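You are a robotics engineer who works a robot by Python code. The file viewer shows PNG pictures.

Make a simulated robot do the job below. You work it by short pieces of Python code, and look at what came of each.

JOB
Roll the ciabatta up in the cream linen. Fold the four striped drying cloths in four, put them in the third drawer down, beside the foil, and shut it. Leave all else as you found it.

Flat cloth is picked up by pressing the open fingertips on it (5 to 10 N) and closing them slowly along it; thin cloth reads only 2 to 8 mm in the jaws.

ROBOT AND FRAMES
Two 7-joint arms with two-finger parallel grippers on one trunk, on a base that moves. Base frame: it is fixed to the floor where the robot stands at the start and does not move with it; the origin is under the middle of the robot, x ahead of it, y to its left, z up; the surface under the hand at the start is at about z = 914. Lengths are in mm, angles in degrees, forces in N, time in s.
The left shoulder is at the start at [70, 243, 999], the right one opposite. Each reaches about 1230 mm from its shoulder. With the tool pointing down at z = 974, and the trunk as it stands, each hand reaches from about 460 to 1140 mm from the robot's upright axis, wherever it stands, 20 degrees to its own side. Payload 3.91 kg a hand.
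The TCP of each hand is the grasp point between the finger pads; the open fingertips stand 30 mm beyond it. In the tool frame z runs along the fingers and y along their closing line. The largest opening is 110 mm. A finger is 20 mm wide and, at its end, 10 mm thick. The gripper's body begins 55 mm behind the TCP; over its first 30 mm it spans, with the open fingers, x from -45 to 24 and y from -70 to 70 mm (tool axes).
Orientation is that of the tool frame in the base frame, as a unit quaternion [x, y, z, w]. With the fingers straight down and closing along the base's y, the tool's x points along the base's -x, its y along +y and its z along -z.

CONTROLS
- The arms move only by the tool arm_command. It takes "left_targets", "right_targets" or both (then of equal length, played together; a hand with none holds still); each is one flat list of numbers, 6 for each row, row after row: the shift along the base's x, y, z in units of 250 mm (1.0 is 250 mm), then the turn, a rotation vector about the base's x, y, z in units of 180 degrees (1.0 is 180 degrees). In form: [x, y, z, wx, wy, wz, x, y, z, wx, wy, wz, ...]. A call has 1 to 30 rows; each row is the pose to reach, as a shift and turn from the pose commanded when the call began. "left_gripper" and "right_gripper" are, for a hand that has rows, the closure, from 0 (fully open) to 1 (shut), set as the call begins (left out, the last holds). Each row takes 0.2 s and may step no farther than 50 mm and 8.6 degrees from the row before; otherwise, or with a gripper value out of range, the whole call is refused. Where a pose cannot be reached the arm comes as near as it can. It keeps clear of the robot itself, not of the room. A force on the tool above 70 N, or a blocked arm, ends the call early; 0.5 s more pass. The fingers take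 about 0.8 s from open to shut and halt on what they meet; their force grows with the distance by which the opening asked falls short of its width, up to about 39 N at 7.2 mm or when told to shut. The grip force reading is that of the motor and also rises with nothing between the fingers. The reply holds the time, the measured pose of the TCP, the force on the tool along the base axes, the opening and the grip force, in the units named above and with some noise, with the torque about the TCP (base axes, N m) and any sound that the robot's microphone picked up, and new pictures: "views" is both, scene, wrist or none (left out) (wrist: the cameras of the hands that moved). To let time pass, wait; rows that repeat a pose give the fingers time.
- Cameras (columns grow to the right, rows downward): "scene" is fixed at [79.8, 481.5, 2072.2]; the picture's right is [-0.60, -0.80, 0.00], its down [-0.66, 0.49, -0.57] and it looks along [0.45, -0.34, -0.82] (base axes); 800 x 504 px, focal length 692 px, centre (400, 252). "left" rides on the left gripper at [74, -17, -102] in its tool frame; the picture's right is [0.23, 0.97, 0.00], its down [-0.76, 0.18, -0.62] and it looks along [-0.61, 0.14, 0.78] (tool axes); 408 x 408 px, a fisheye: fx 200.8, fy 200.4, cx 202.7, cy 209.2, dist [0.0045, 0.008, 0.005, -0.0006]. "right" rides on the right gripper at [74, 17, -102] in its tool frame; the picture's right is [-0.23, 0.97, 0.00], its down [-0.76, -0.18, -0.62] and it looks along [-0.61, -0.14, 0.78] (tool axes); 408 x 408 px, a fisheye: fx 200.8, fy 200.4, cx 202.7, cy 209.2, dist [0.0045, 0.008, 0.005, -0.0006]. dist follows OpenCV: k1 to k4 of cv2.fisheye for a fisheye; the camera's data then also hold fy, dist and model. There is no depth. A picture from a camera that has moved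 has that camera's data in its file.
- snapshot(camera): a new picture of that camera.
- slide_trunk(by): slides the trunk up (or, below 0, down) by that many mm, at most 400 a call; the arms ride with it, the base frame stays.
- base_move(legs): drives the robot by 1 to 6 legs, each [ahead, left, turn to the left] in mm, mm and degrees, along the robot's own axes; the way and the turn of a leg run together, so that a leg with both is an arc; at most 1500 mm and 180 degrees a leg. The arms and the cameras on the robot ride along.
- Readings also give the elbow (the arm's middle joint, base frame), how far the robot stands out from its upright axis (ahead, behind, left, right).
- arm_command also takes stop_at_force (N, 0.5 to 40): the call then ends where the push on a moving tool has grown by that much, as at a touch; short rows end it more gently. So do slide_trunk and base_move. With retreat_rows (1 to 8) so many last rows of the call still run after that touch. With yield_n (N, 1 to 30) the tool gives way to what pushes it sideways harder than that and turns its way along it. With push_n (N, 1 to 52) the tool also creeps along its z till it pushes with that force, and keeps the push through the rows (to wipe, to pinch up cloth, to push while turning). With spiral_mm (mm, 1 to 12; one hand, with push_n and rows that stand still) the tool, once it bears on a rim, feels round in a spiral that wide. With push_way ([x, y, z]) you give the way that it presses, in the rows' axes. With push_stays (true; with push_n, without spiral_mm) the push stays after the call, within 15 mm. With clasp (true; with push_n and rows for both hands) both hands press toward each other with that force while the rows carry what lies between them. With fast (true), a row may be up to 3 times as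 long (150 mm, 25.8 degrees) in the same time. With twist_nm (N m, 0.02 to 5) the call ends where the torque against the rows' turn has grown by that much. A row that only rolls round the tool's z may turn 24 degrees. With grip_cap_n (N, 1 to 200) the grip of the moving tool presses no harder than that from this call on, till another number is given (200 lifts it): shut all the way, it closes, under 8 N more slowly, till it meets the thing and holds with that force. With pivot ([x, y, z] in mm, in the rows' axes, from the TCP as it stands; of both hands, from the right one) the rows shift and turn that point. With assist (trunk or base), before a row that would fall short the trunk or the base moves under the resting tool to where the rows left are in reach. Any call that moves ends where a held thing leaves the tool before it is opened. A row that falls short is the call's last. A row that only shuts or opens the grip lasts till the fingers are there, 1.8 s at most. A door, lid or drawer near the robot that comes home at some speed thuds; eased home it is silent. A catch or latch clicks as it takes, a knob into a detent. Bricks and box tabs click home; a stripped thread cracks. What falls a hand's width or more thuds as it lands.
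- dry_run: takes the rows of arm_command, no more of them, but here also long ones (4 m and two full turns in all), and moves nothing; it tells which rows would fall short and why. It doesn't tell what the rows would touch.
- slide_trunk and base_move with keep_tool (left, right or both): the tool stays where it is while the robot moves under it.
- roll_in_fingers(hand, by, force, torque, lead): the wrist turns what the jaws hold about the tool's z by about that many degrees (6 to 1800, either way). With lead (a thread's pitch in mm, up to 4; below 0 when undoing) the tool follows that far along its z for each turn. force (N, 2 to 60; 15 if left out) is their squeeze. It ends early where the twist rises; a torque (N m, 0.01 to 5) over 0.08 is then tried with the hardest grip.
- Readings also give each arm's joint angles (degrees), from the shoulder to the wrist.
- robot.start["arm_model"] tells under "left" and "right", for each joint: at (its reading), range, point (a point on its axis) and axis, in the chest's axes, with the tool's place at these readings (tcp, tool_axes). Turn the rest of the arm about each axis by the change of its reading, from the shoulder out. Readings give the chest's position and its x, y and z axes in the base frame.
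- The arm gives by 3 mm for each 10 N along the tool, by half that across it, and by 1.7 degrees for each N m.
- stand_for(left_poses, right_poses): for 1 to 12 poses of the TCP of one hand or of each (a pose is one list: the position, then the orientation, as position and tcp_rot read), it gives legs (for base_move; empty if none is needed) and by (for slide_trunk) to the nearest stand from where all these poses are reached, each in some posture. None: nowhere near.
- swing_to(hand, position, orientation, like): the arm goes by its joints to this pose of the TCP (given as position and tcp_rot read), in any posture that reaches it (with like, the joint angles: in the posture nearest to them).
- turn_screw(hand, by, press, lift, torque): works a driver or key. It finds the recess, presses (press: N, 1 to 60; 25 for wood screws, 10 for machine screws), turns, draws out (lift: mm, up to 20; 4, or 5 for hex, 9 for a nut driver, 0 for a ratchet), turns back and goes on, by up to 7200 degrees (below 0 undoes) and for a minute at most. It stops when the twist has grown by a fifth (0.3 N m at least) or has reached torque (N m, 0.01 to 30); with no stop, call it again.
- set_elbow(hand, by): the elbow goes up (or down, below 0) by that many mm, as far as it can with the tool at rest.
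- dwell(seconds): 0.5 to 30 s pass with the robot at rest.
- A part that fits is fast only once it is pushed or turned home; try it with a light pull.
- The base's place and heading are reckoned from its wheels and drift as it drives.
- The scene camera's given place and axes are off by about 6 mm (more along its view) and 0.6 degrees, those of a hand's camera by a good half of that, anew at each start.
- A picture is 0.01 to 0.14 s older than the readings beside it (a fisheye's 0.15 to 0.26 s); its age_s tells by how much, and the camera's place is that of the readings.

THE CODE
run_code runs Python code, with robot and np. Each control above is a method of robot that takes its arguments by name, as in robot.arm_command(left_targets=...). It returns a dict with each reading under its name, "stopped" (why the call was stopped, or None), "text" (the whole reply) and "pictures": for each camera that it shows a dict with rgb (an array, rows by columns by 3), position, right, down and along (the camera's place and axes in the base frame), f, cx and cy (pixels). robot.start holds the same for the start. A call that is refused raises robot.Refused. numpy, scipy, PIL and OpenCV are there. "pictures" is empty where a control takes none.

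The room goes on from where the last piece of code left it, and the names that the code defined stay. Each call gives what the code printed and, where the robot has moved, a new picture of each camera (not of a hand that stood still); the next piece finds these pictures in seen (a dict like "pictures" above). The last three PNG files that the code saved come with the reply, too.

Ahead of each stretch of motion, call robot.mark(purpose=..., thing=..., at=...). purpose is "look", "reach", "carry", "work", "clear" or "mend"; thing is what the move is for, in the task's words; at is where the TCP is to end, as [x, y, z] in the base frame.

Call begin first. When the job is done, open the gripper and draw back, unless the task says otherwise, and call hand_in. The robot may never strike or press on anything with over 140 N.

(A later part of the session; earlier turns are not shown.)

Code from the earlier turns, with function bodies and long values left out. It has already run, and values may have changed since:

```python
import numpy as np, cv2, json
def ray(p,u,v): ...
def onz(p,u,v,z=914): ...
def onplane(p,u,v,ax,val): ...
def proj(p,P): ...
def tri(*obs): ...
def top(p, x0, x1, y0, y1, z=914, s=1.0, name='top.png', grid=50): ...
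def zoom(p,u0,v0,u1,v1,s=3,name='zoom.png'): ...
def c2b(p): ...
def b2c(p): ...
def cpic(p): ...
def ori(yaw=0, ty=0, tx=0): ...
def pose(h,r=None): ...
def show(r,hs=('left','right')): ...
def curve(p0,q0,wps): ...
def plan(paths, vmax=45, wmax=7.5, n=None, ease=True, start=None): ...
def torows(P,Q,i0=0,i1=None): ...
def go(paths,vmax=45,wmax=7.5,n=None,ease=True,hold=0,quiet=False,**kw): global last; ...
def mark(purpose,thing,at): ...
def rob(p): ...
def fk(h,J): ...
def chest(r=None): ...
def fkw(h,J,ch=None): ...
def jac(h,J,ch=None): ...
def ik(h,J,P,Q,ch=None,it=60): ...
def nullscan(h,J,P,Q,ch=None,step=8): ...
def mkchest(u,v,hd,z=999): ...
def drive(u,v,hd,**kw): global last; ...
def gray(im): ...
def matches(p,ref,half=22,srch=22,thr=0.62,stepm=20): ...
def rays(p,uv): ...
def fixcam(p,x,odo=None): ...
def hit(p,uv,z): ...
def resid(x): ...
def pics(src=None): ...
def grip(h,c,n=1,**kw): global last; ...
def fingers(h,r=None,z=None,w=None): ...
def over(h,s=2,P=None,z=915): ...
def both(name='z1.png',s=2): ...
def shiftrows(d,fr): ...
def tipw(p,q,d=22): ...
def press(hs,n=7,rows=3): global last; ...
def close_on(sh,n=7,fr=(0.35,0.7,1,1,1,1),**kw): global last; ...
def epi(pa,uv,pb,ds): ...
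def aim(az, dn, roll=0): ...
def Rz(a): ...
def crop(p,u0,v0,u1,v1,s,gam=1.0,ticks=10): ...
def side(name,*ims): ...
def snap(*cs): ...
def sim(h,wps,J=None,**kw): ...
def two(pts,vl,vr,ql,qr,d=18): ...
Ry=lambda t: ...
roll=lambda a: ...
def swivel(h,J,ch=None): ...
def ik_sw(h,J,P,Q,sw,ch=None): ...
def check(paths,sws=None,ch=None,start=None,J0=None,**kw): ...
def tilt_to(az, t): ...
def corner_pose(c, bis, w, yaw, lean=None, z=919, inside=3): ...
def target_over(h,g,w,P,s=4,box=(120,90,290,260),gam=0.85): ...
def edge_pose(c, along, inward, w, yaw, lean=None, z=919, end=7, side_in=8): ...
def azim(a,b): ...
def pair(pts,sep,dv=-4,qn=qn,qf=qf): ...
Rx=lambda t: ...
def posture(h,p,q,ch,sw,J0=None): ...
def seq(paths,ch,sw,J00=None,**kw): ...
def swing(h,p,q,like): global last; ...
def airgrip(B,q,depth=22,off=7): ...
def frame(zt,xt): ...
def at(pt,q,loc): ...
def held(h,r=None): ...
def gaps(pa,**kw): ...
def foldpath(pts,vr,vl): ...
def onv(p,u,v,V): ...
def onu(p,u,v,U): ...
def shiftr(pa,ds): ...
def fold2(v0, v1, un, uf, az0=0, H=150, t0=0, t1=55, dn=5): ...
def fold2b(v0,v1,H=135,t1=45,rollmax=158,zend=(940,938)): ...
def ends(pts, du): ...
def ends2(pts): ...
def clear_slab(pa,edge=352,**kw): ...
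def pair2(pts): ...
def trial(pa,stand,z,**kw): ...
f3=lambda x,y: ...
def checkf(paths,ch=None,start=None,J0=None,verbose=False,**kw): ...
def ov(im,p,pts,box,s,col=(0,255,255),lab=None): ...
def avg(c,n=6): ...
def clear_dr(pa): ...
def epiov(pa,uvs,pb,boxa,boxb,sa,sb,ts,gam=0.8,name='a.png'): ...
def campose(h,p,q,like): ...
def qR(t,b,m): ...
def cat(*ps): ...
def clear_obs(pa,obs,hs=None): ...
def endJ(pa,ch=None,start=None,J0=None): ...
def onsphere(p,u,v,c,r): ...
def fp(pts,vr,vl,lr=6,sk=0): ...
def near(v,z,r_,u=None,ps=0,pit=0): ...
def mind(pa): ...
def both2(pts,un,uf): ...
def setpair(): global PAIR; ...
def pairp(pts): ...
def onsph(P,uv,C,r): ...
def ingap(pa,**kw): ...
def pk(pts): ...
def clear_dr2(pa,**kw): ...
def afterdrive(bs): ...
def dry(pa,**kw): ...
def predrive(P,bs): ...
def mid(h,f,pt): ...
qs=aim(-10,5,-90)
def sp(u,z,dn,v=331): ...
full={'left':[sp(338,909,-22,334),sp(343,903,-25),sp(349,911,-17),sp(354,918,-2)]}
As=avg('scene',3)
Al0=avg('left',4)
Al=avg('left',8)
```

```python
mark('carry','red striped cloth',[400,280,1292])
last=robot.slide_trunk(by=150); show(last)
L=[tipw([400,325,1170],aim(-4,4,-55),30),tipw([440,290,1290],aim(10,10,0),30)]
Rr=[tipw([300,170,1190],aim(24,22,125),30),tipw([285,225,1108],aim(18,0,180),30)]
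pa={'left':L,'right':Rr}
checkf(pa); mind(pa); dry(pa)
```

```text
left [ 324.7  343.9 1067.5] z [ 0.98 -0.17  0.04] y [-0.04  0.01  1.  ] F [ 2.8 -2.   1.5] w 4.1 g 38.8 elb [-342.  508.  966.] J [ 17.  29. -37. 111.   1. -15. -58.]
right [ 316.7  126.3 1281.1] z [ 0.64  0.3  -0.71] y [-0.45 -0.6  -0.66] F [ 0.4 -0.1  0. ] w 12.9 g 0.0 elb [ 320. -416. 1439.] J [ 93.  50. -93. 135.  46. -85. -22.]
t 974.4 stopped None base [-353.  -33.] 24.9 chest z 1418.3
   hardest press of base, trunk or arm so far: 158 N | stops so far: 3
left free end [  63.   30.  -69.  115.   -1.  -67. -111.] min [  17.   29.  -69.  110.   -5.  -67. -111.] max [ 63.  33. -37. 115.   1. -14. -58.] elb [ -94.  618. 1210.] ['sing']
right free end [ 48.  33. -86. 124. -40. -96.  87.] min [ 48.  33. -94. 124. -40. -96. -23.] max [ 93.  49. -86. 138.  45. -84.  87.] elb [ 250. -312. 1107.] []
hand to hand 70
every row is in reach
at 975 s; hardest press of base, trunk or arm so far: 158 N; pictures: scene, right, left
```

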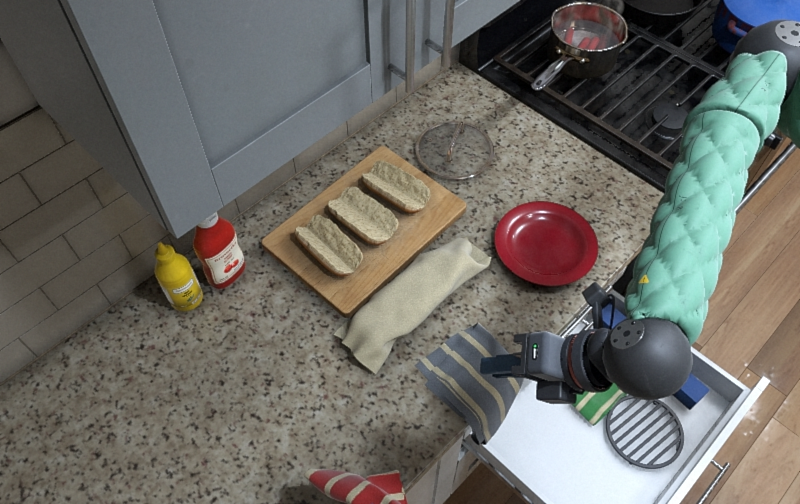

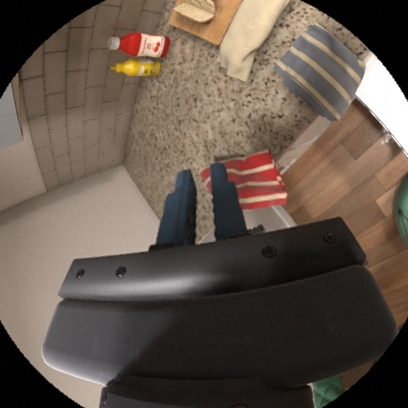

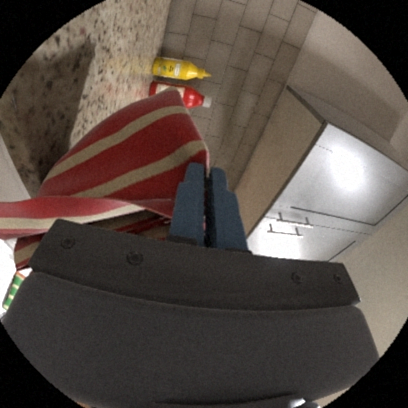

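```python
mark('carry','red striped cloth',L[-1][0])
go(pa,vmax=26,wmax=7.5,hold=4,right_gripper=1-56/110)
robot.dwell(seconds=1.2)
Ar=avg('right',10); As=avg('scene',4); Al=avg('left',3); Ar1=Ar
side('a.png',crop(Ar,140,80,300,250,6,0.6),crop(As,250,340,420,500,5,0.7))
```

```text
left [ 410.6  284.6 1296.2] z [ 0.97  0.17 -0.18] y [ 0.18 -0.98  0.01] F [ 2.1 -1.5  0.7] w 3.9 g 39.2 elb [ -96.  617. 1209.] J [  63.   30.  -68.  116.   -1.  -69. -111.]
right [ 255.5  216.4 1108.5] z [ 0.95  0.31 -0.  ] y [-0.31  0.95  0.  ] F [0.1 0.1 0.1] w 55.8 g 0.0 elb [ 247. -313. 1107.] J [ 48.  33. -86. 125. -40. -97.  86.]
t 980.4 stopped None base [-353.  -33.] 24.9 chest z 1418.9
   left joints allow a turn about the tool's z of: [140.0, -150.0] | right joints allow a turn about the tool's z of: [130.0, -320.0] | hardest press of base, trunk or arm so far: 158 N | stops so far: 3
at 982 s; hardest press of base, trunk or arm so far: 158 N; pictures: scene, right, left, a.png
```

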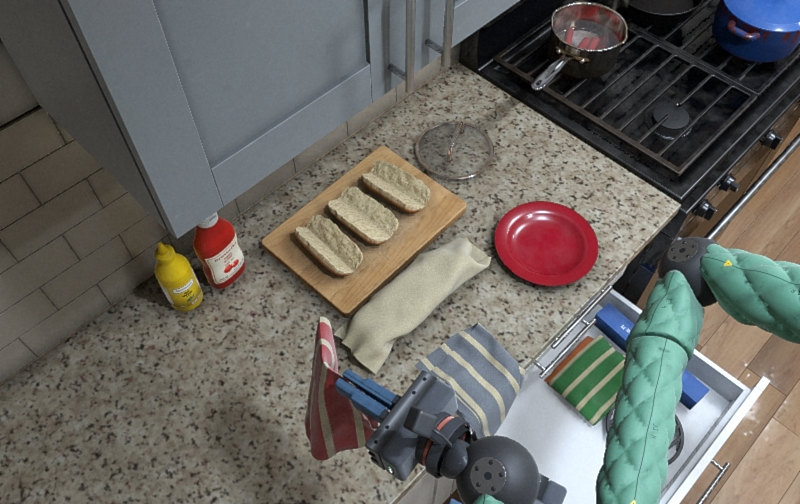

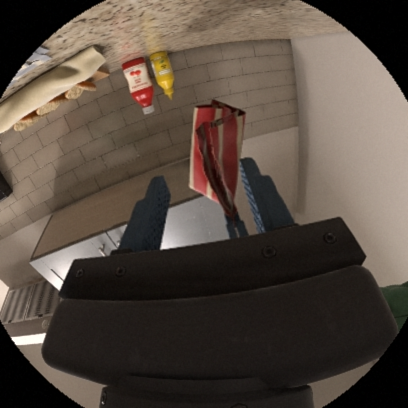

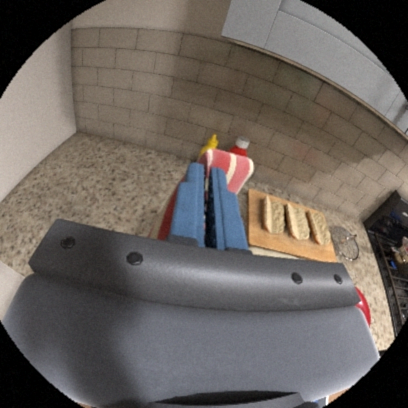

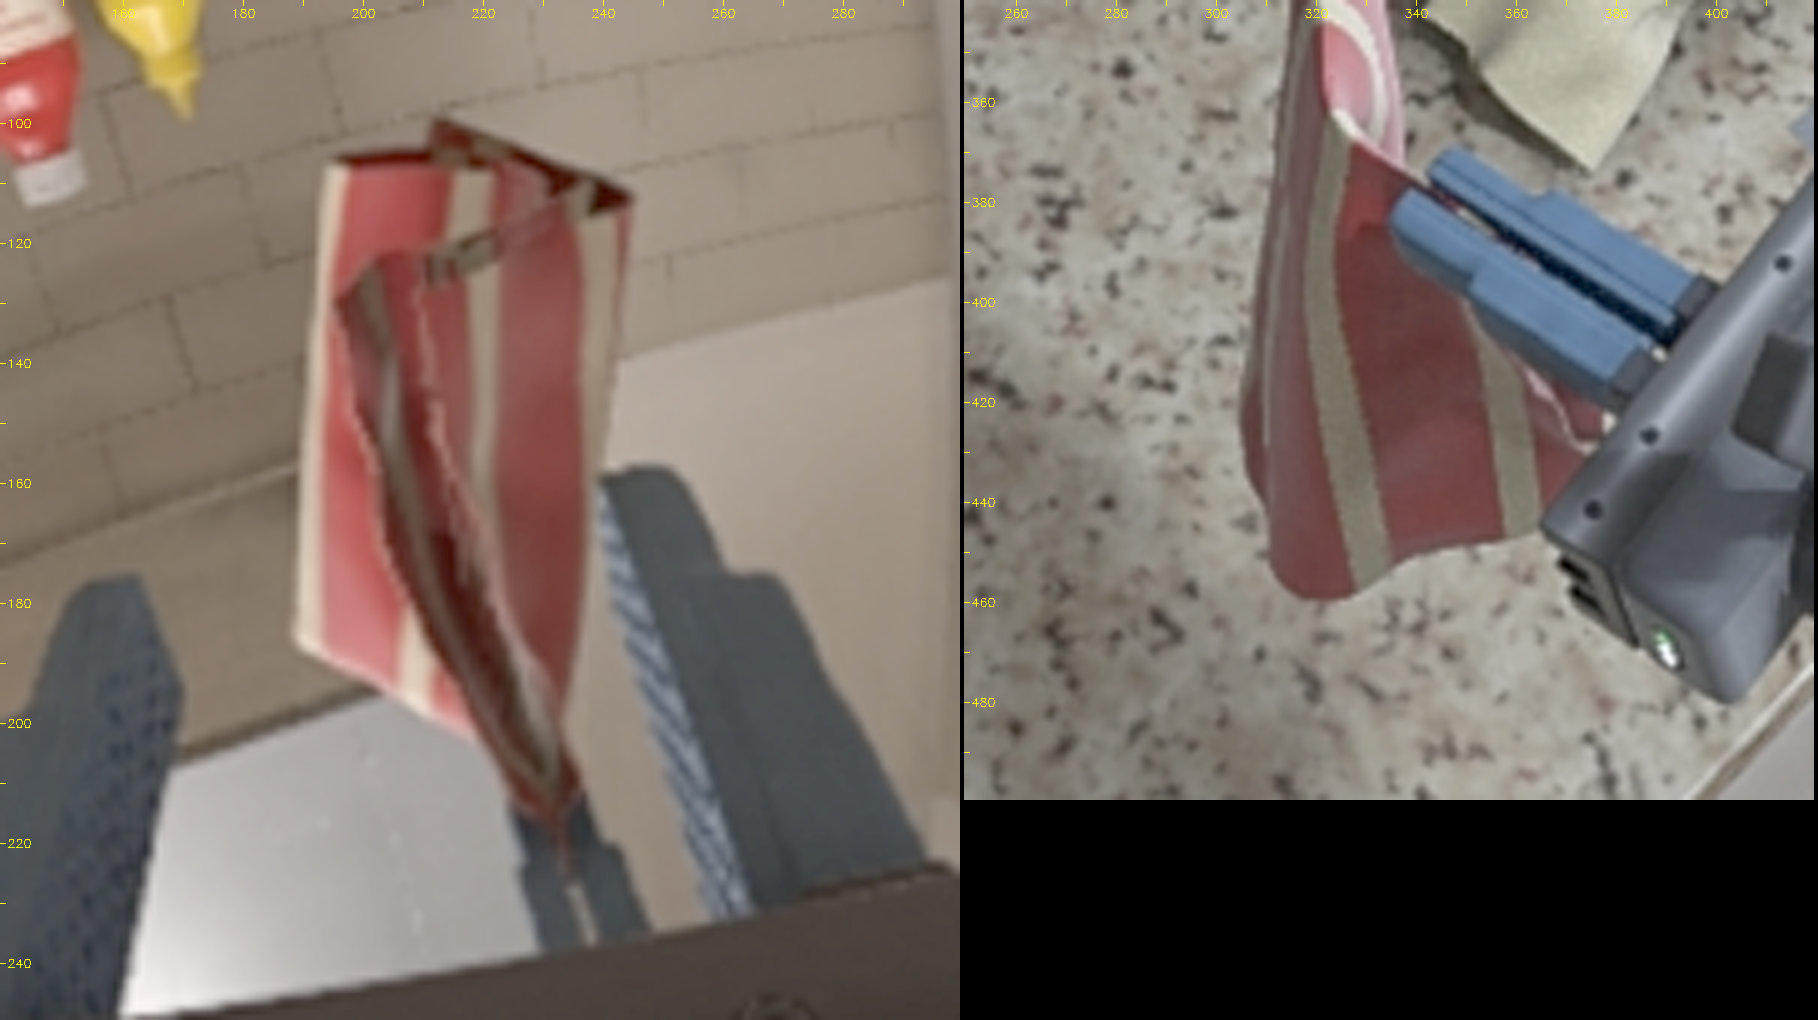

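```python
pl,ql=pose('left'); G=pl+ql.apply([0,0,-10])
for uv in((195,130),(209,127)): print(uv,[(np.round(onu(Ar,*uv,U)).astype(int).tolist(),int(np.linalg.norm(onu(Ar,*uv,U)-G))) for U in(350,370,390,410,430)])
print('bulge',tri((Ar,245,112),(As,316+-3,459+6)),'stripe',tri((Ar,217,126),(As,361-3,447+6)))
```

```text
(195, 130) [([350, 243, 1089], 219), ([370, 247, 1094], 209), ([390, 252, 1100], 201), ([410, 256, 1105], 194), ([430, 260, 1111], 191)]
(209, 127) [([350, 258, 1090], 215), ([370, 264, 1096], 205), ([390, 270, 1101], 197), ([410, 276, 1107], 191), ([430, 282, 1113], 187)]
bulge (array([ 443. ,  348.9, 1108. ]), [0.9, 0.9]) stripe (array([ 412.1,  290. , 1109.1]), [2.1, 2.1])
at 982 s; hardest press of base, trunk or arm so far: 158 N; pictures: none, as the robot has not moved
```

```python
G=pl+ql.apply([0,0,10])
pa={'left':[at(G+[12,0,0],aim(-6,10,0),[0,0,10])],'right':[tipw([362,238,1118],aim(35,0,180),30)]}
checkf(pa); mind(pa)
mark('reach','red striped cloth, open corners',pa['right'][-1][0])
go(pa,vmax=20,wmax=3.5,hold=4,right_gripper=1-50/110)
robot.dwell(seconds=0.8)
Ar=avg('right',10); As=avg('scene',4); Ar2=Ar
side('a.png',crop(Ar,140,80,300,250,6,0.6),crop(As,290,360,430,490,6,0.7))
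```

```text
left free end [  65.   34.  -70.  113.    9.  -47. -117.] min [  63.   30.  -70.  113.   -1.  -68. -117.] max [  65.   34.  -69.  115.    9.  -47. -111.] elb [-118.  648. 1234.] []
right free end [ 54.  42. -87. 121. -35. -69.  94.] min [ 48.  33. -87. 121. -40. -96.  87.] max [ 54.  42. -86. 124. -35. -69.  94.] elb [ 274. -377. 1173.] []
hand to hand 112
left [ 423.1  286.9 1296.2] z [ 0.98 -0.1  -0.17] y [-0.1  -0.99 -0.  ] F [ 2.5 -1.5  1.1] w 3.7 g 38.7 elb [-122.  647. 1237.] J [  65.   34.  -70.  114.    9.  -48. -117.]
right [ 337.2  219.7 1118.1] z [ 0.82  0.58 -0.  ] y [-0.58  0.82  0.  ] F [-0.1 -0.3  0.1] w 49.6 g 0.1 elb [ 271. -382. 1175.] J [ 54.  42. -86. 122. -35. -70.  94.]
t 984.2 stopped None base [-353.  -33.] 24.9 chest z 1419.2
   left joints allow a turn about the tool's z of: [140.0, -170.0] | right joints allow a turn about the tool's z of: [170.0, -310.0] | hardest press of base, trunk or arm so far: 158 N | stops so far: 3
at 985 s; hardest press of base, trunk or arm so far: 158 N; pictures: scene, right, left, a.png
```

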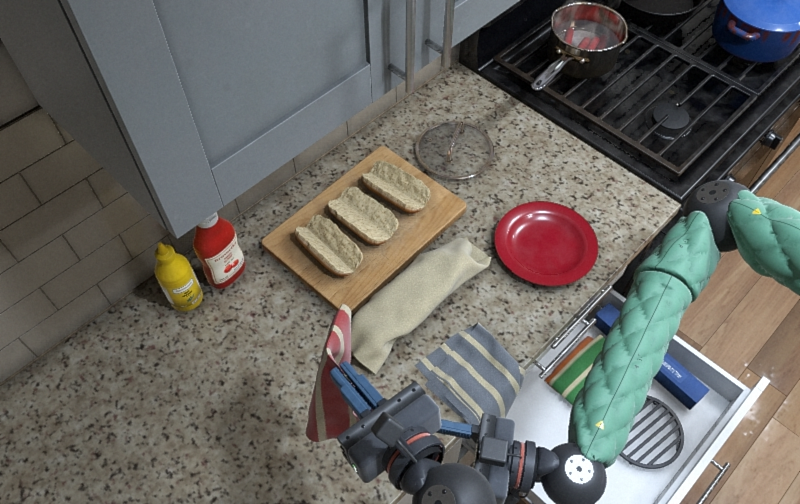

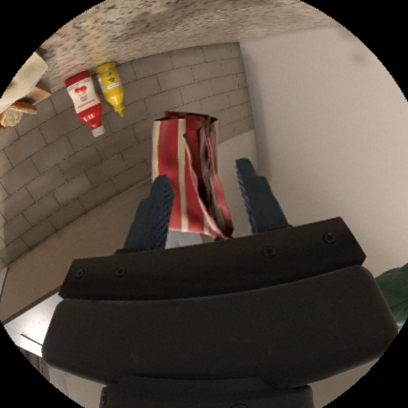

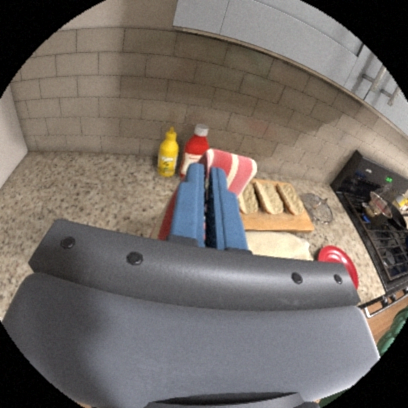

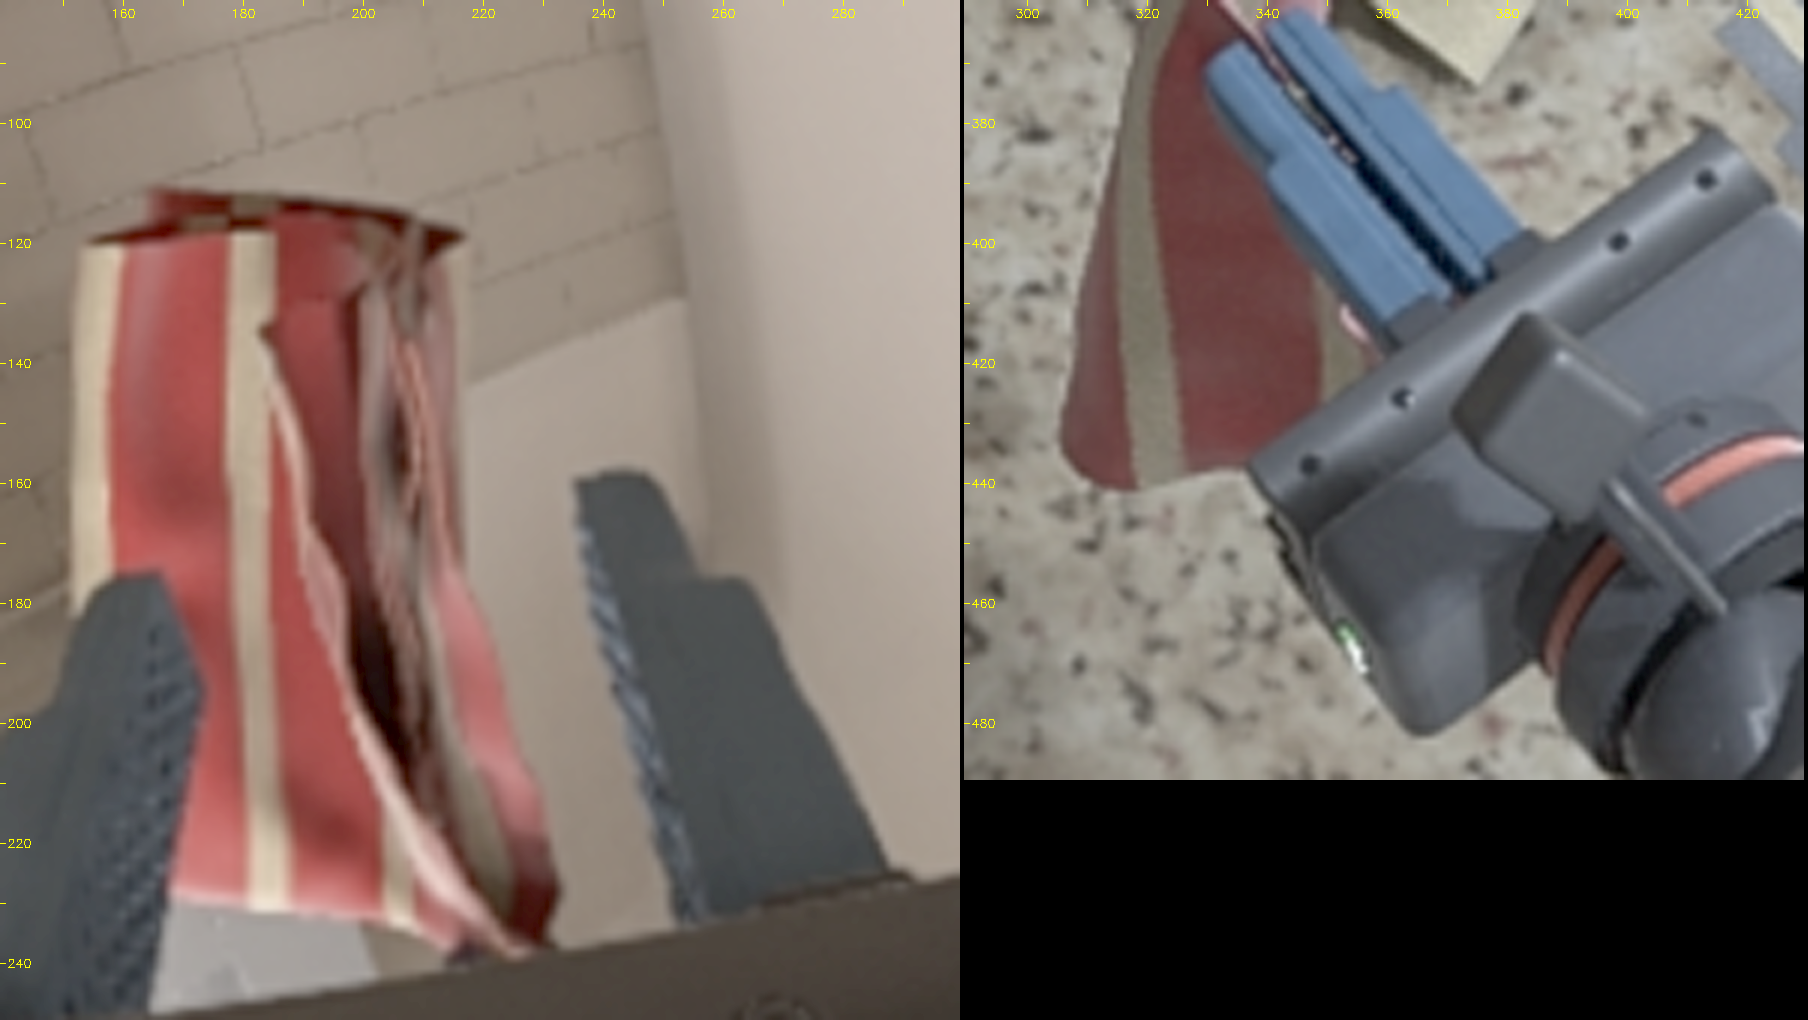

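```python
def moved(P,T,c0,c1):
    o=dict(P); o['position']=c1+T.apply(np.array(P['position'])-c0)
    for k in('right','down','along'): o[k]=T.apply(P[k])
    return o
A1=moved(Ar1,Rz(-16),G,G+[12,0,0])
pr,qr=pose('right')
for nm,a,b in (('top',(195,130),(183,135)),('low',(209,127),(205,135.5)),('topstripe',(201,124),(200,128)),('lowstripe',(216,126),(208,131)),('bulge',(245,112),(217,119))):
    P,e=tri((A1,*a),(Ar2,*b)); print(nm,P,e,np.round(qr.inv().apply(P-pr)))
side('a.png',crop(Ar2,175,105,230,180,13,0.55))
```

```text
top [ 421.6  259.7 1102.8] [4.1, 4.1] [ 15. -16.  92.]
low [ 412.7  278.9 1105.4] [0.3, 0.3] [12.  5. 96.]
topstripe [ 403.7  270.1 1094.9] [1.4, 1.4] [23.  3. 83.]
lowstripe [ 420.2  288.6 1106.4] [1.4, 1.4] [ 11.   8. 108.]
bulge [ 471.3  341.  1109.3] [1.4, 1.4] [  8.  22. 179.]
at 985 s; hardest press of base, trunk or arm so far: 158 N; pictures: a.png
```

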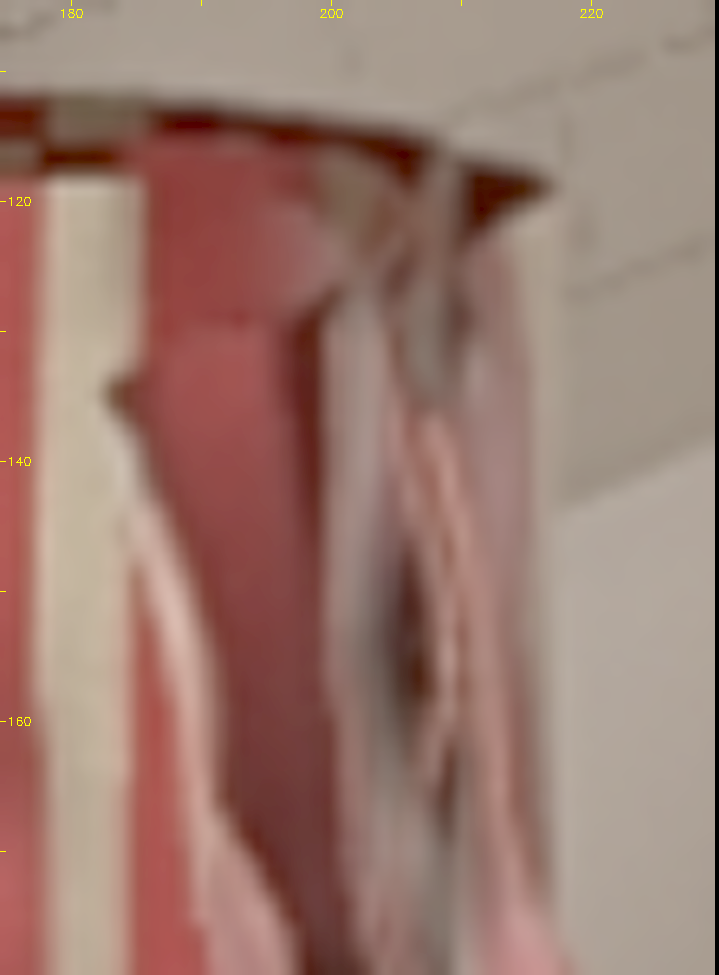

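```python
pa={'right':[(pr+qr.apply([1,-1,60]),qr),(pr+qr.apply([1,2,107]),qr)]}
mind({'right':pa['right'],'left':[pose('left')]*2})
mark('reach','red striped cloth, open corners',pa['right'][-1][0])
go(pa,vmax=18,hold=2)
Ar=avg('right',8); As=avg('scene',3)
side('a.png',crop(Ar,140,110,290,250,7,0.55),crop(As,290,360,430,490,5,0.7))
```

```text
hand to hand 100
right [ 423.4  283.7 1116.6] z [ 0.82  0.58 -0.  ] y [-0.58  0.82  0.  ] F [ 0.   0.3 -0.1] w 49.6 g 0.2 elb [ 291. -326. 1185.] J [ 58.  37. -85. 109. -31. -63.  96.]
t 987.2 stopped None base [-353.  -33.] 24.9 chest z 1418.5
   right joints allow a turn about the tool's z of: [160.0, -310.0] | hardest press of base, trunk or arm so far: 158 N | stops so far: 3
at 987 s; hardest press of base, trunk or arm so far: 158 N; pictures: scene, right, a.png
```

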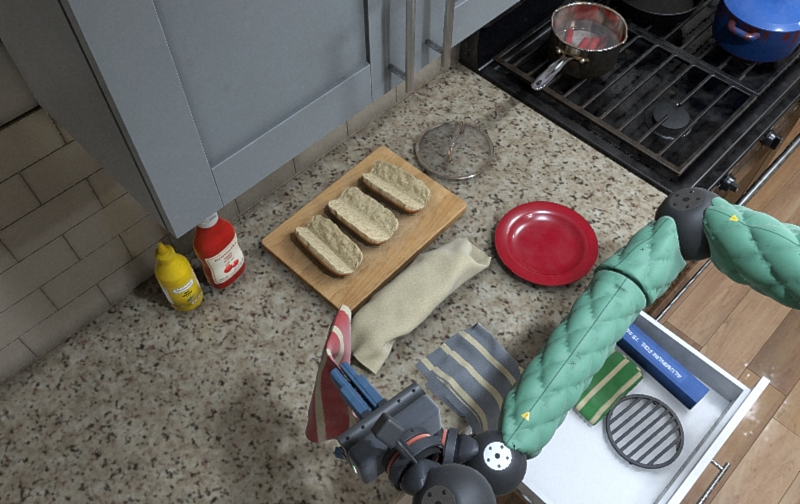

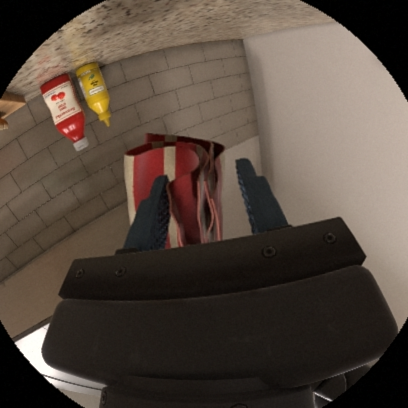

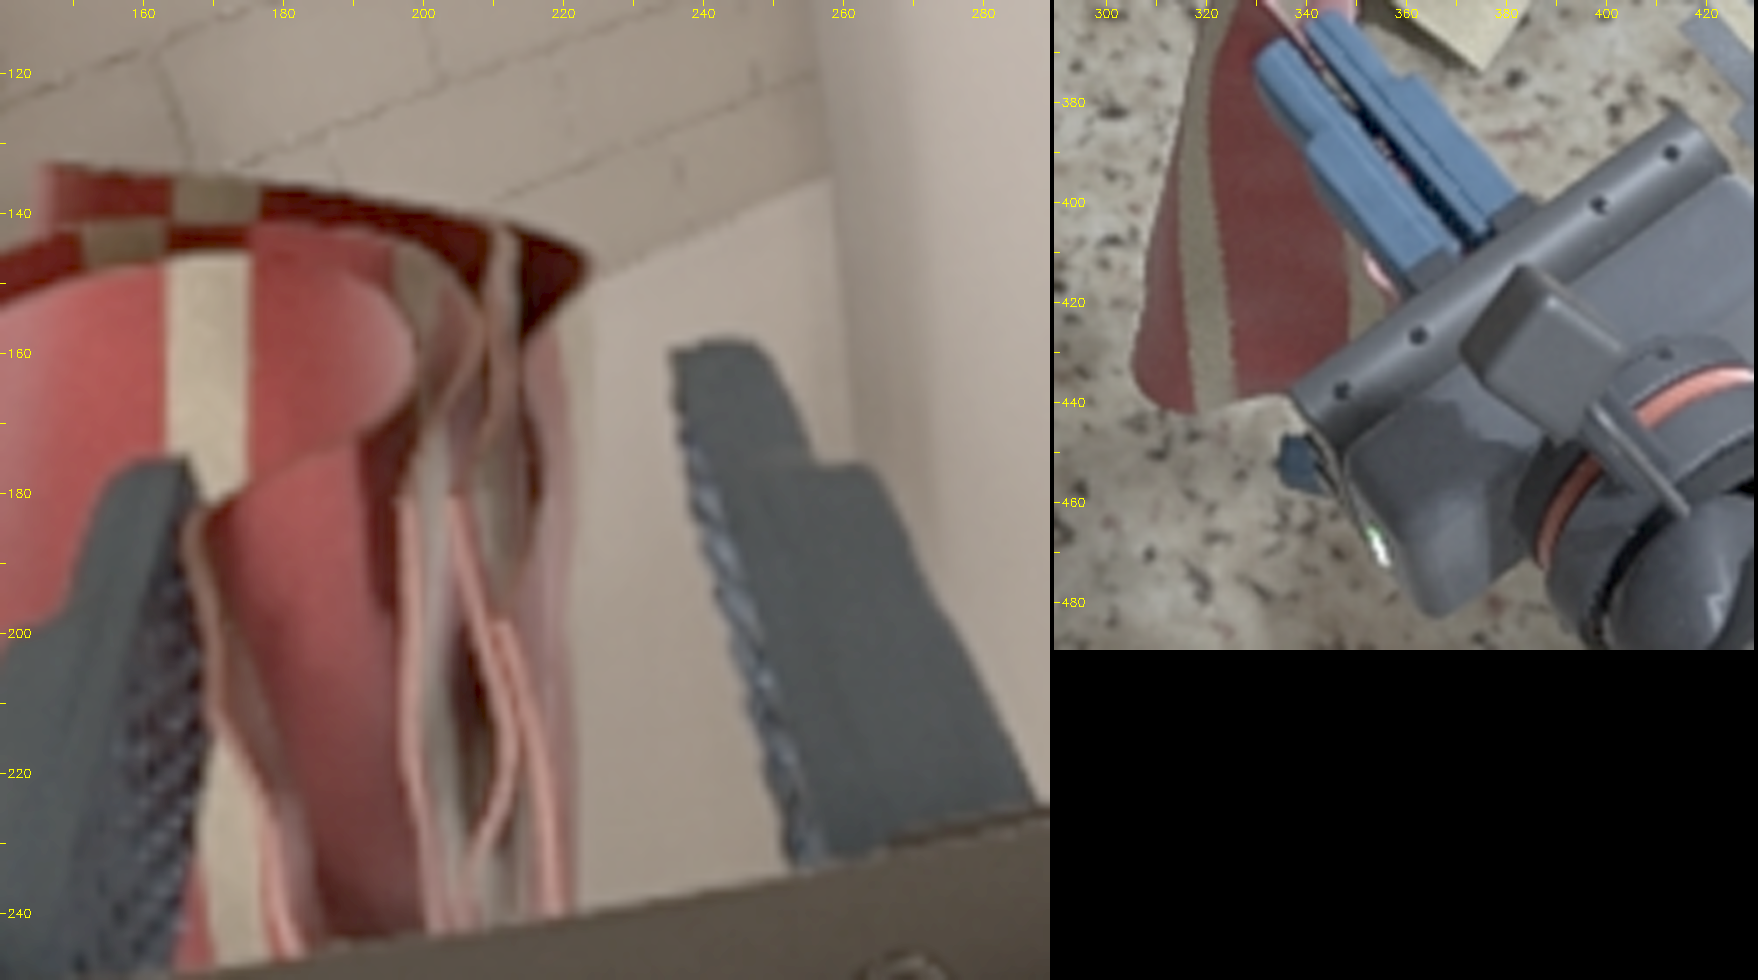

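```python
pr,qr=pose('right'); Ar3=Ar
for nm,a,b in (('top',(183,135),(166.5,184)),('in1',(199.5,129),(197.5,181)),('in2',(203.5,129),(204.5,181)),('low',(207.5,136),(210.5,198.5)),('topbend',(196,129),(190,174))):
    P,e=tri((Ar2,*a),(Ar3,*b)); print(nm,P,e,np.round(qr.inv().apply(P-pr)))
```

```text
top [ 449.2  272.4 1106.7] [0.3, 0.3] [ 10. -24.  15.]
in1 [ 424.1  282.4 1100.9] [1.1, 1.1] [16. -2. -0.]
in2 [ 421.3  285.6 1101.7] [1.0, 1.0] [15.  3. -1.]
low [ 409.7  280.5 1106.5] [0.7, 0.7] [ 10.   5. -13.]
topbend [ 442.6  288.1 1104.6] [0.4, 0.4] [12. -7. 18.]
at 987 s; hardest press of base, trunk or arm so far: 158 N; pictures: none, as the robot has not moved
```

```python
go({'right':[(pr+qr.apply([0,-5,0]),qr)]},n=1,hold=3,right_gripper=1-66/110)
Ar=avg('right',10); Ar4=Ar
side('a.png',crop(Ar,130,130,250,250,9,0.55))
```

```text
right [ 426.5  279.3 1116. ] z [0.82 0.58 0.  ] y [-0.58  0.82  0.01] F [-0.   0.5  0.6] w 65.6 g 0.2 elb [ 290. -330. 1184.] J [ 58.  37. -85. 109. -32. -62.  96.]
t 988.3 stopped None base [-353.  -33.] 24.9 chest z 1418.5
   right joints allow a turn about the tool's z of: [170.0, -310.0] | hardest press of base, trunk or arm so far: 158 N | stops so far: 3
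at 989 s; hardest press of base, trunk or arm so far: 158 N; pictures: scene, right, a.png
```

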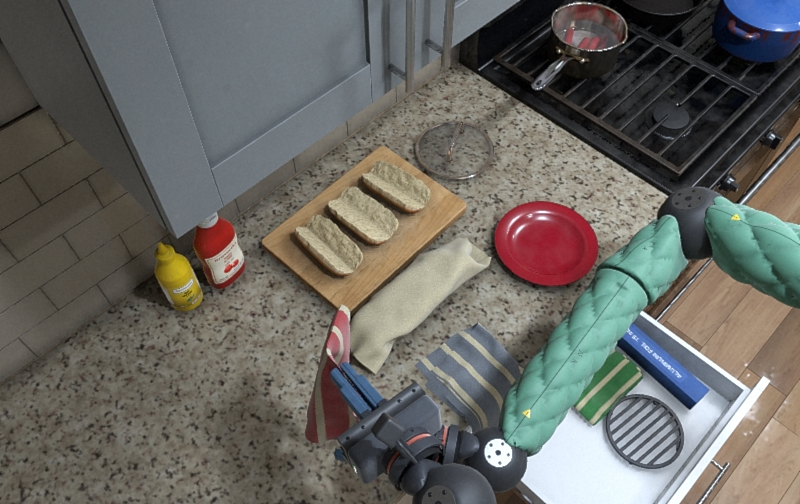

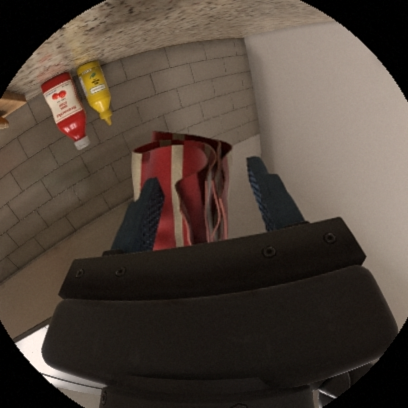

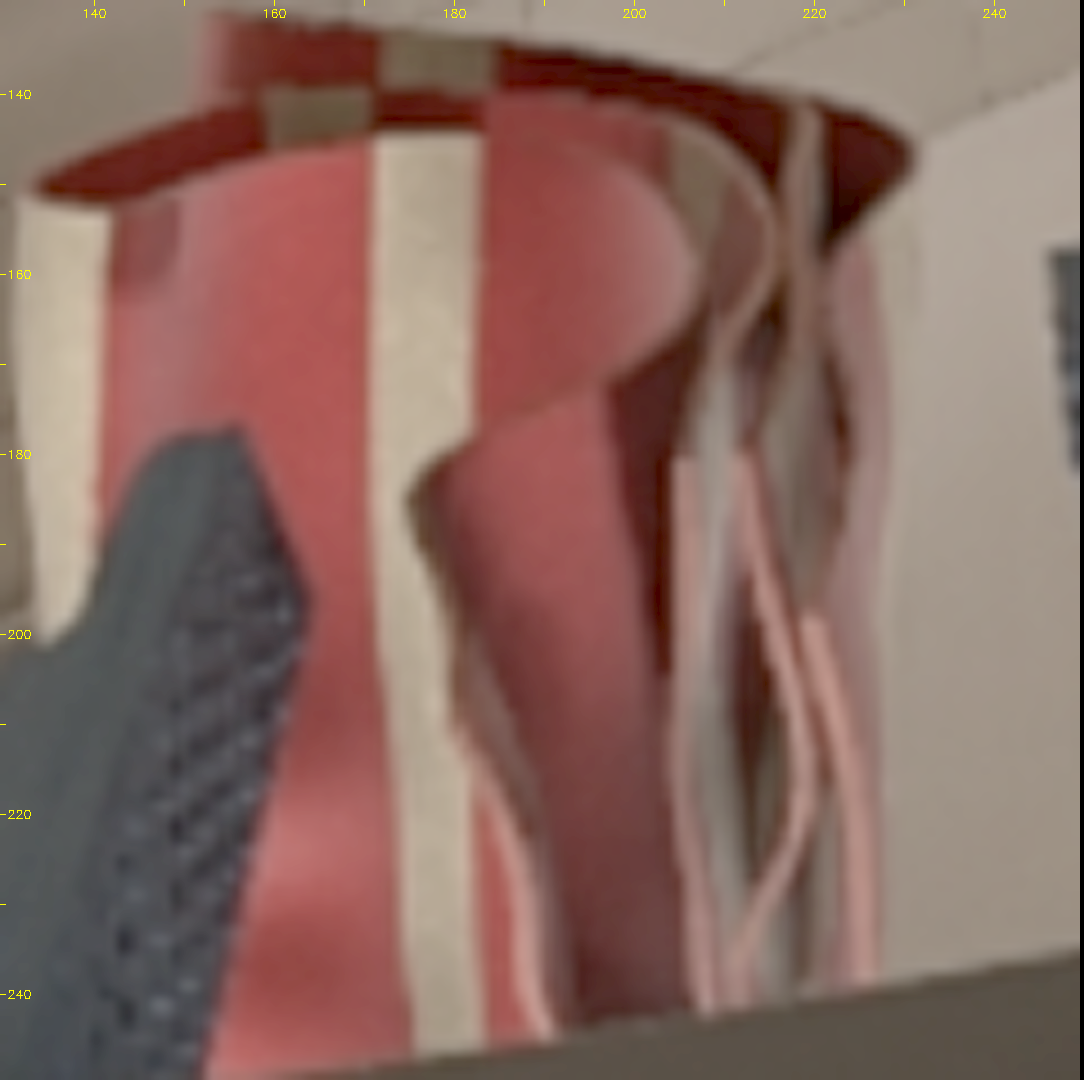

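```python
pr,qr=pose('right')
go({'right':[(pr+qr.apply([2,6,-3]),qr)]},n=1,hold=6,right_gripper=1,grip_cap_n=200)
Ar=avg('right',6)
side('a.png',crop(Ar,130,120,260,250,6,0.55))
show(last)
pl,ql=pose('left'); pr,qr=pose('right')
for zl,zr in((0,0),(15,15),(25,25)): print(np.linalg.norm(pl+ql.apply([-10,0,zl])-pr-qr.apply([-10,0,zr])).round())
```

```text
right [ 420.9  282.6 1114.5] z [0.82 0.58 0.  ] y [-0.58  0.82  0.01] F [-0.1  0.2  0.2] w 4.2 g 39.0 elb [ 289. -327. 1181.] J [ 58.  37. -85. 109. -32. -63.  96.]
t 990.0 stopped None base [-353.  -33.] 24.9 chest z 1418.5
   right joints allow a turn about the tool's z of: [160.0, -310.0] | hardest press of base, trunk or arm so far: 158 N | stops so far: 3
left [ 422.4  287.4 1296.2] z [ 0.98 -0.1  -0.17] y [-0.1  -0.99 -0.  ] F [ 2.6 -1.6  1.4] w 3.7 g 39.1 elb [-123.  649. 1237.] J [  65.   34.  -70.  114.    9.  -49. -117.]
right [ 420.9  282.6 1114.5] z [0.82 0.58 0.  ] y [-0.58  0.82  0.01] F [-0.1  0.2  0.2] w 4.2 g 39.0 elb [ 289. -327. 1181.] J [ 58.  37. -85. 109. -32. -63.  96.]
t 990.0 stopped None base [-353.  -33.] 24.9 chest z 1418.5
   right joints allow a turn about the tool's z of: [160.0, -310.0] | hardest press of base, trunk or arm so far: 158 N | stops so far: 3
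162.0
159.0
158.0
at 990 s; hardest press of base, trunk or arm so far: 158 N; pictures: scene, right, a.png
```

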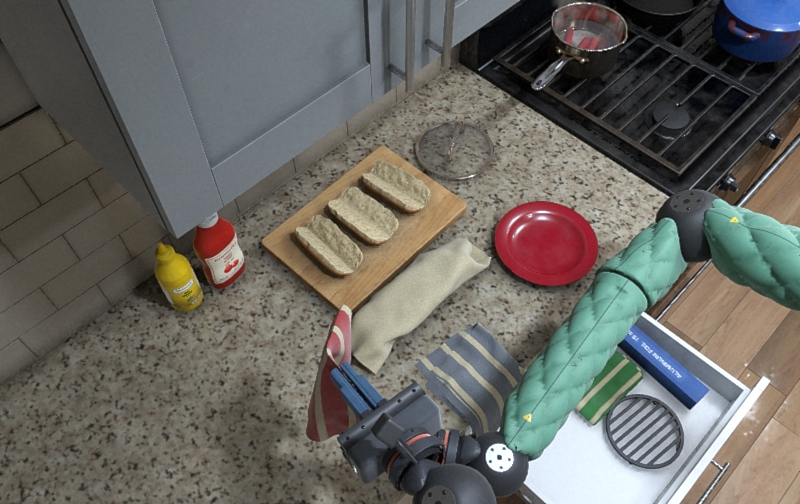

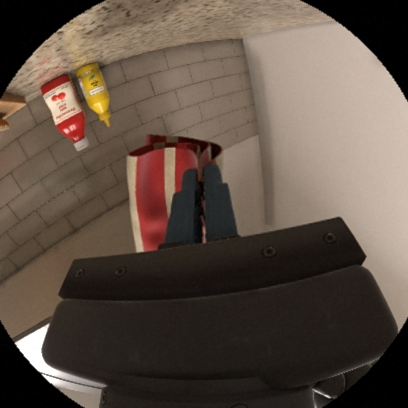

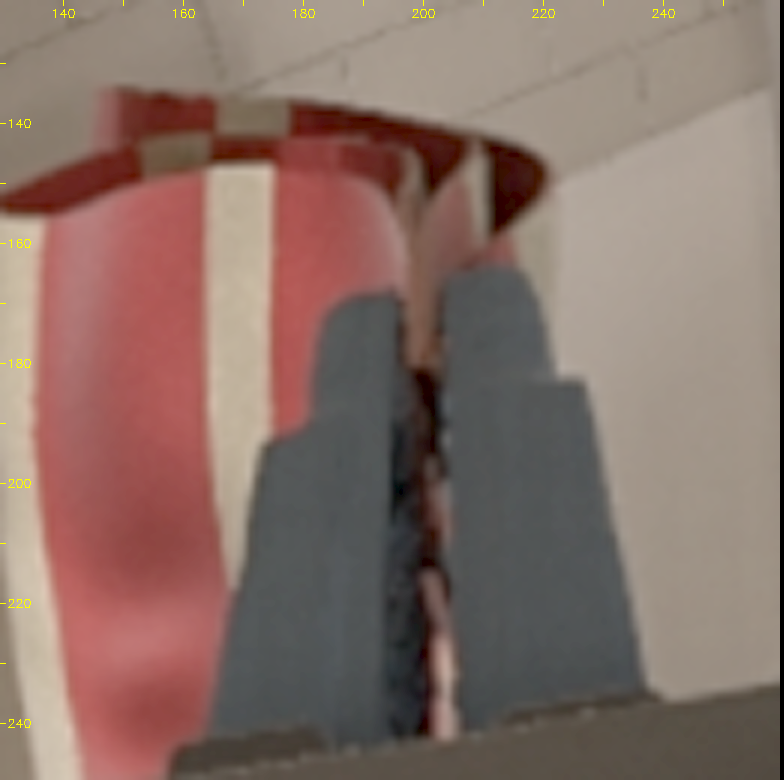

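```python
IN={'left':[-10,0,18],'right':[-10,0,20]}; PK=dict(gap=159,tl=-13,tr=2)
pa=pk([(442,275,1205,2,14,62,156),(432,250,1200,8,13,30,157),(415,225,1190,15,12,0,159)])
ok=checkf(pa); mind(pa); print(ingap(pa)); dry(pa)
mark('carry','red striped cloth',pa['right'][-1][0])
go(pa,vmax=25,wmax=6,hold=3)
Ar=avg('right',4); As=avg('scene',3); Al=avg('left',4)
side('a.png',crop(Ar,170,90,330,260,4,0.6,20),crop(Al,80,80,240,260,4,0.6,20),crop(As,320,320,460,470,4,0.7))
```

```text
left free end [ 31.  22. -38. 117.   9. -54. -58.] min [  31.   22.  -70.  113.    4.  -64. -117.] max [ 65.  34. -38. 117.   9. -48. -58.] elb [-205.  506.  999.] []
right free end [  81.   47. -102.  126.   -1.  -89.   12.] min [  58.   36. -102.  108.  -32.  -89.   12.] max [ 81.  47. -85. 126.  -1. -62.  96.] elb [ 328. -393. 1353.] []
hand to hand 102
[159. 158. 157. 156. 155. 156. 156. 156. 156. 157. 157. 157. 158. 158. 159.]
every row is in reach
left [ 372.1  310.6 1196.4] z [ 0.97 -0.02 -0.26] y [0.26 0.05 0.97] F [ 2.1 -1.3  1.2] w 3.7 g 39.3 elb [-210.  504.  999.] J [ 31.  22. -38. 118.   9. -55. -58.]
right [ 405.5  131.3 1197.7] z [ 0.94  0.23 -0.26] y [-0.25 -0.06 -0.97] F [ 0.1  0.1 -0.1] w 4.2 g 38.8 elb [ 325. -393. 1357.] J [  82.   47. -102.  127.   -0.  -90.   12.]
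t 994.7 stopped None base [-353.  -33.] 24.9 chest z 1418.6
   left joints allow a turn about the tool's z of: [230.0, -80.0] | right joints allow a turn about the tool's z of: [250.0, -220.0] | hardest press of base, trunk or arm so far: 158 N | stops so far: 3
at 995 s; hardest press of base, trunk or arm so far: 158 N; pictures: scene, right, left, a.png
```

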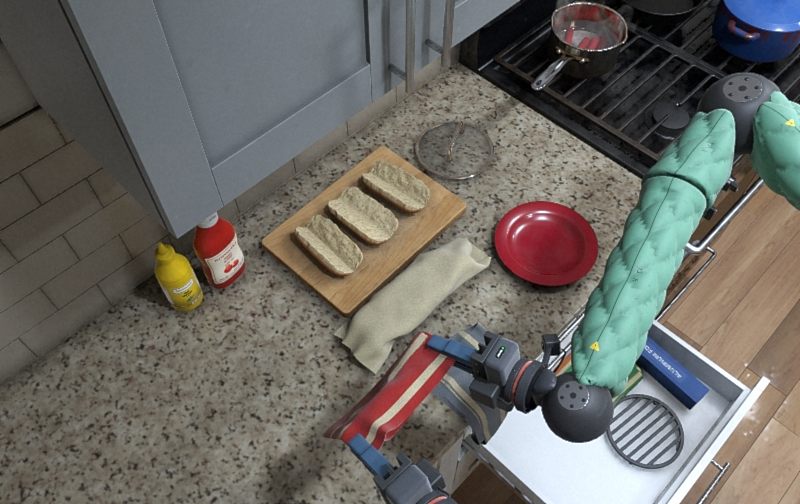

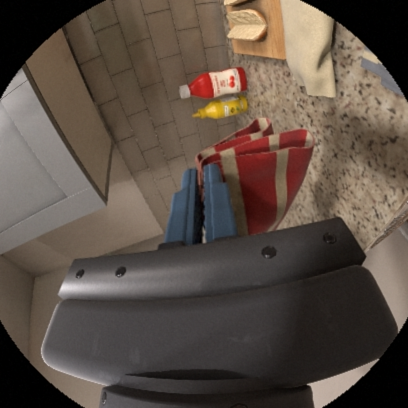

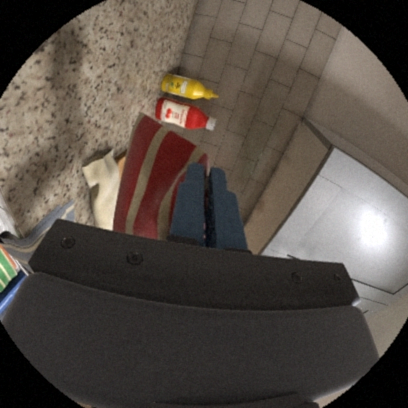

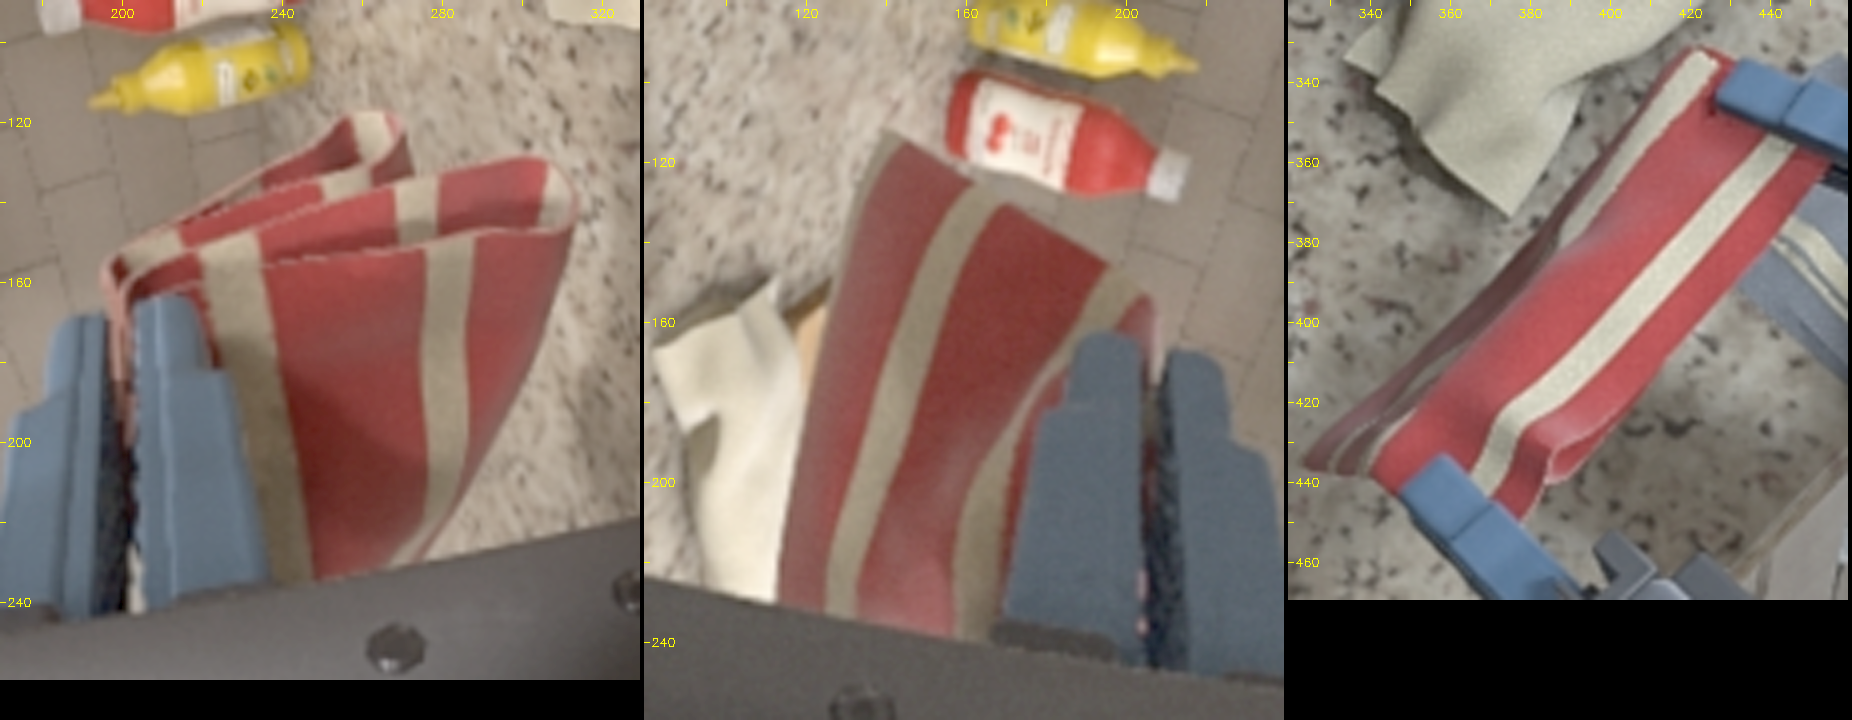

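```python
C=np.array([415,225,1190.])
for nm,P,uv in (('R low',Ar,(312,135)),('R top',Ar,(266,118)),('L low',Al,(140,113))):
    print(nm,[np.round(Rz(-12).apply(np.array(ray(P,*uv)[0])+t*ray(P,*uv)[1]-C)).tolist() for t in (170,190,210)])
st=afterdrive((-410,-290,0))
mark('carry','red striped cloth',[267,-440,735])
drive(-410,-290,0)
PK['tl']=-9
pb=pk([(312,-360,1100,20,-5),(285,-353,890,18,0),(296,-351,725,10,0)])
ok=checkf(pb); print(ingap(pb)); clear_dr2(pb); dry(pb)
```

```text
R low [[-16.0, -105.0, -92.0], [-2.0, -98.0, -105.0], [11.0, -90.0, -118.0]]
R top [[10.0, -118.0, -65.0], [26.0, -112.0, -75.0], [43.0, -106.0, -84.0]]
L low [[27.0, 108.0, -66.0], [43.0, 100.0, -75.0], [58.0, 91.0, -85.0]]
left [ 389.9 -299.3 1197.2] z [ 0.86 -0.44 -0.25] y [ 0.25 -0.07  0.97] F [ 1.5 -2.4  1. ] w 3.7 g 39.1 elb [-50. 128. 999.] J [ 31.  22. -38. 118.   9. -55. -58.]
right [ 342.6 -476.  1198.2] z [ 0.95 -0.2  -0.26] y [-0.25  0.06 -0.97] F [0.  0.2 0. ] w 4.2 g 39.1 elb [  44. -913. 1357.] J [  82.   47. -102.  127.   -0.  -90.   12.]
t 997.4 stopped None base [-411. -299.] -0.4 chest z 1418.6
   hardest press of base, trunk or arm so far: 158 N | stops so far: 3
left free end [ -8.  -1. -17.  88. -89.  -8.  -1.] min [ -8.  -1. -38.  88. -89. -62. -58.] max [ 31.  22. -17. 125.   9.  -8.  -1.] elb [-378.  -79.  880.] ['sing']
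right free end [  51.   32. -118.   91.  -42.  -78.   40.] min [  51.   32. -118.   91.  -42.  -89.   12.] max [  82.   47. -102.  130.   -0.  -78.   40.] elb [  17. -805. 1108.] []
[159. 158. 158. 159. 159. 159. 159. 159. 159. 159. 159. 159. 159. 159.]
left clear: handles, upper front, trivet, foil, slab, drawer front [ 78. -15. 172. 175.  60. 119.]
right clear: handles, upper front, trivet, foil, slab, drawer front [ 81.  32. 174. 136.  66. 118.]
every row is in reach
at 998 s; hardest press of base, trunk or arm so far: 158 N; pictures: scene, right, left
```

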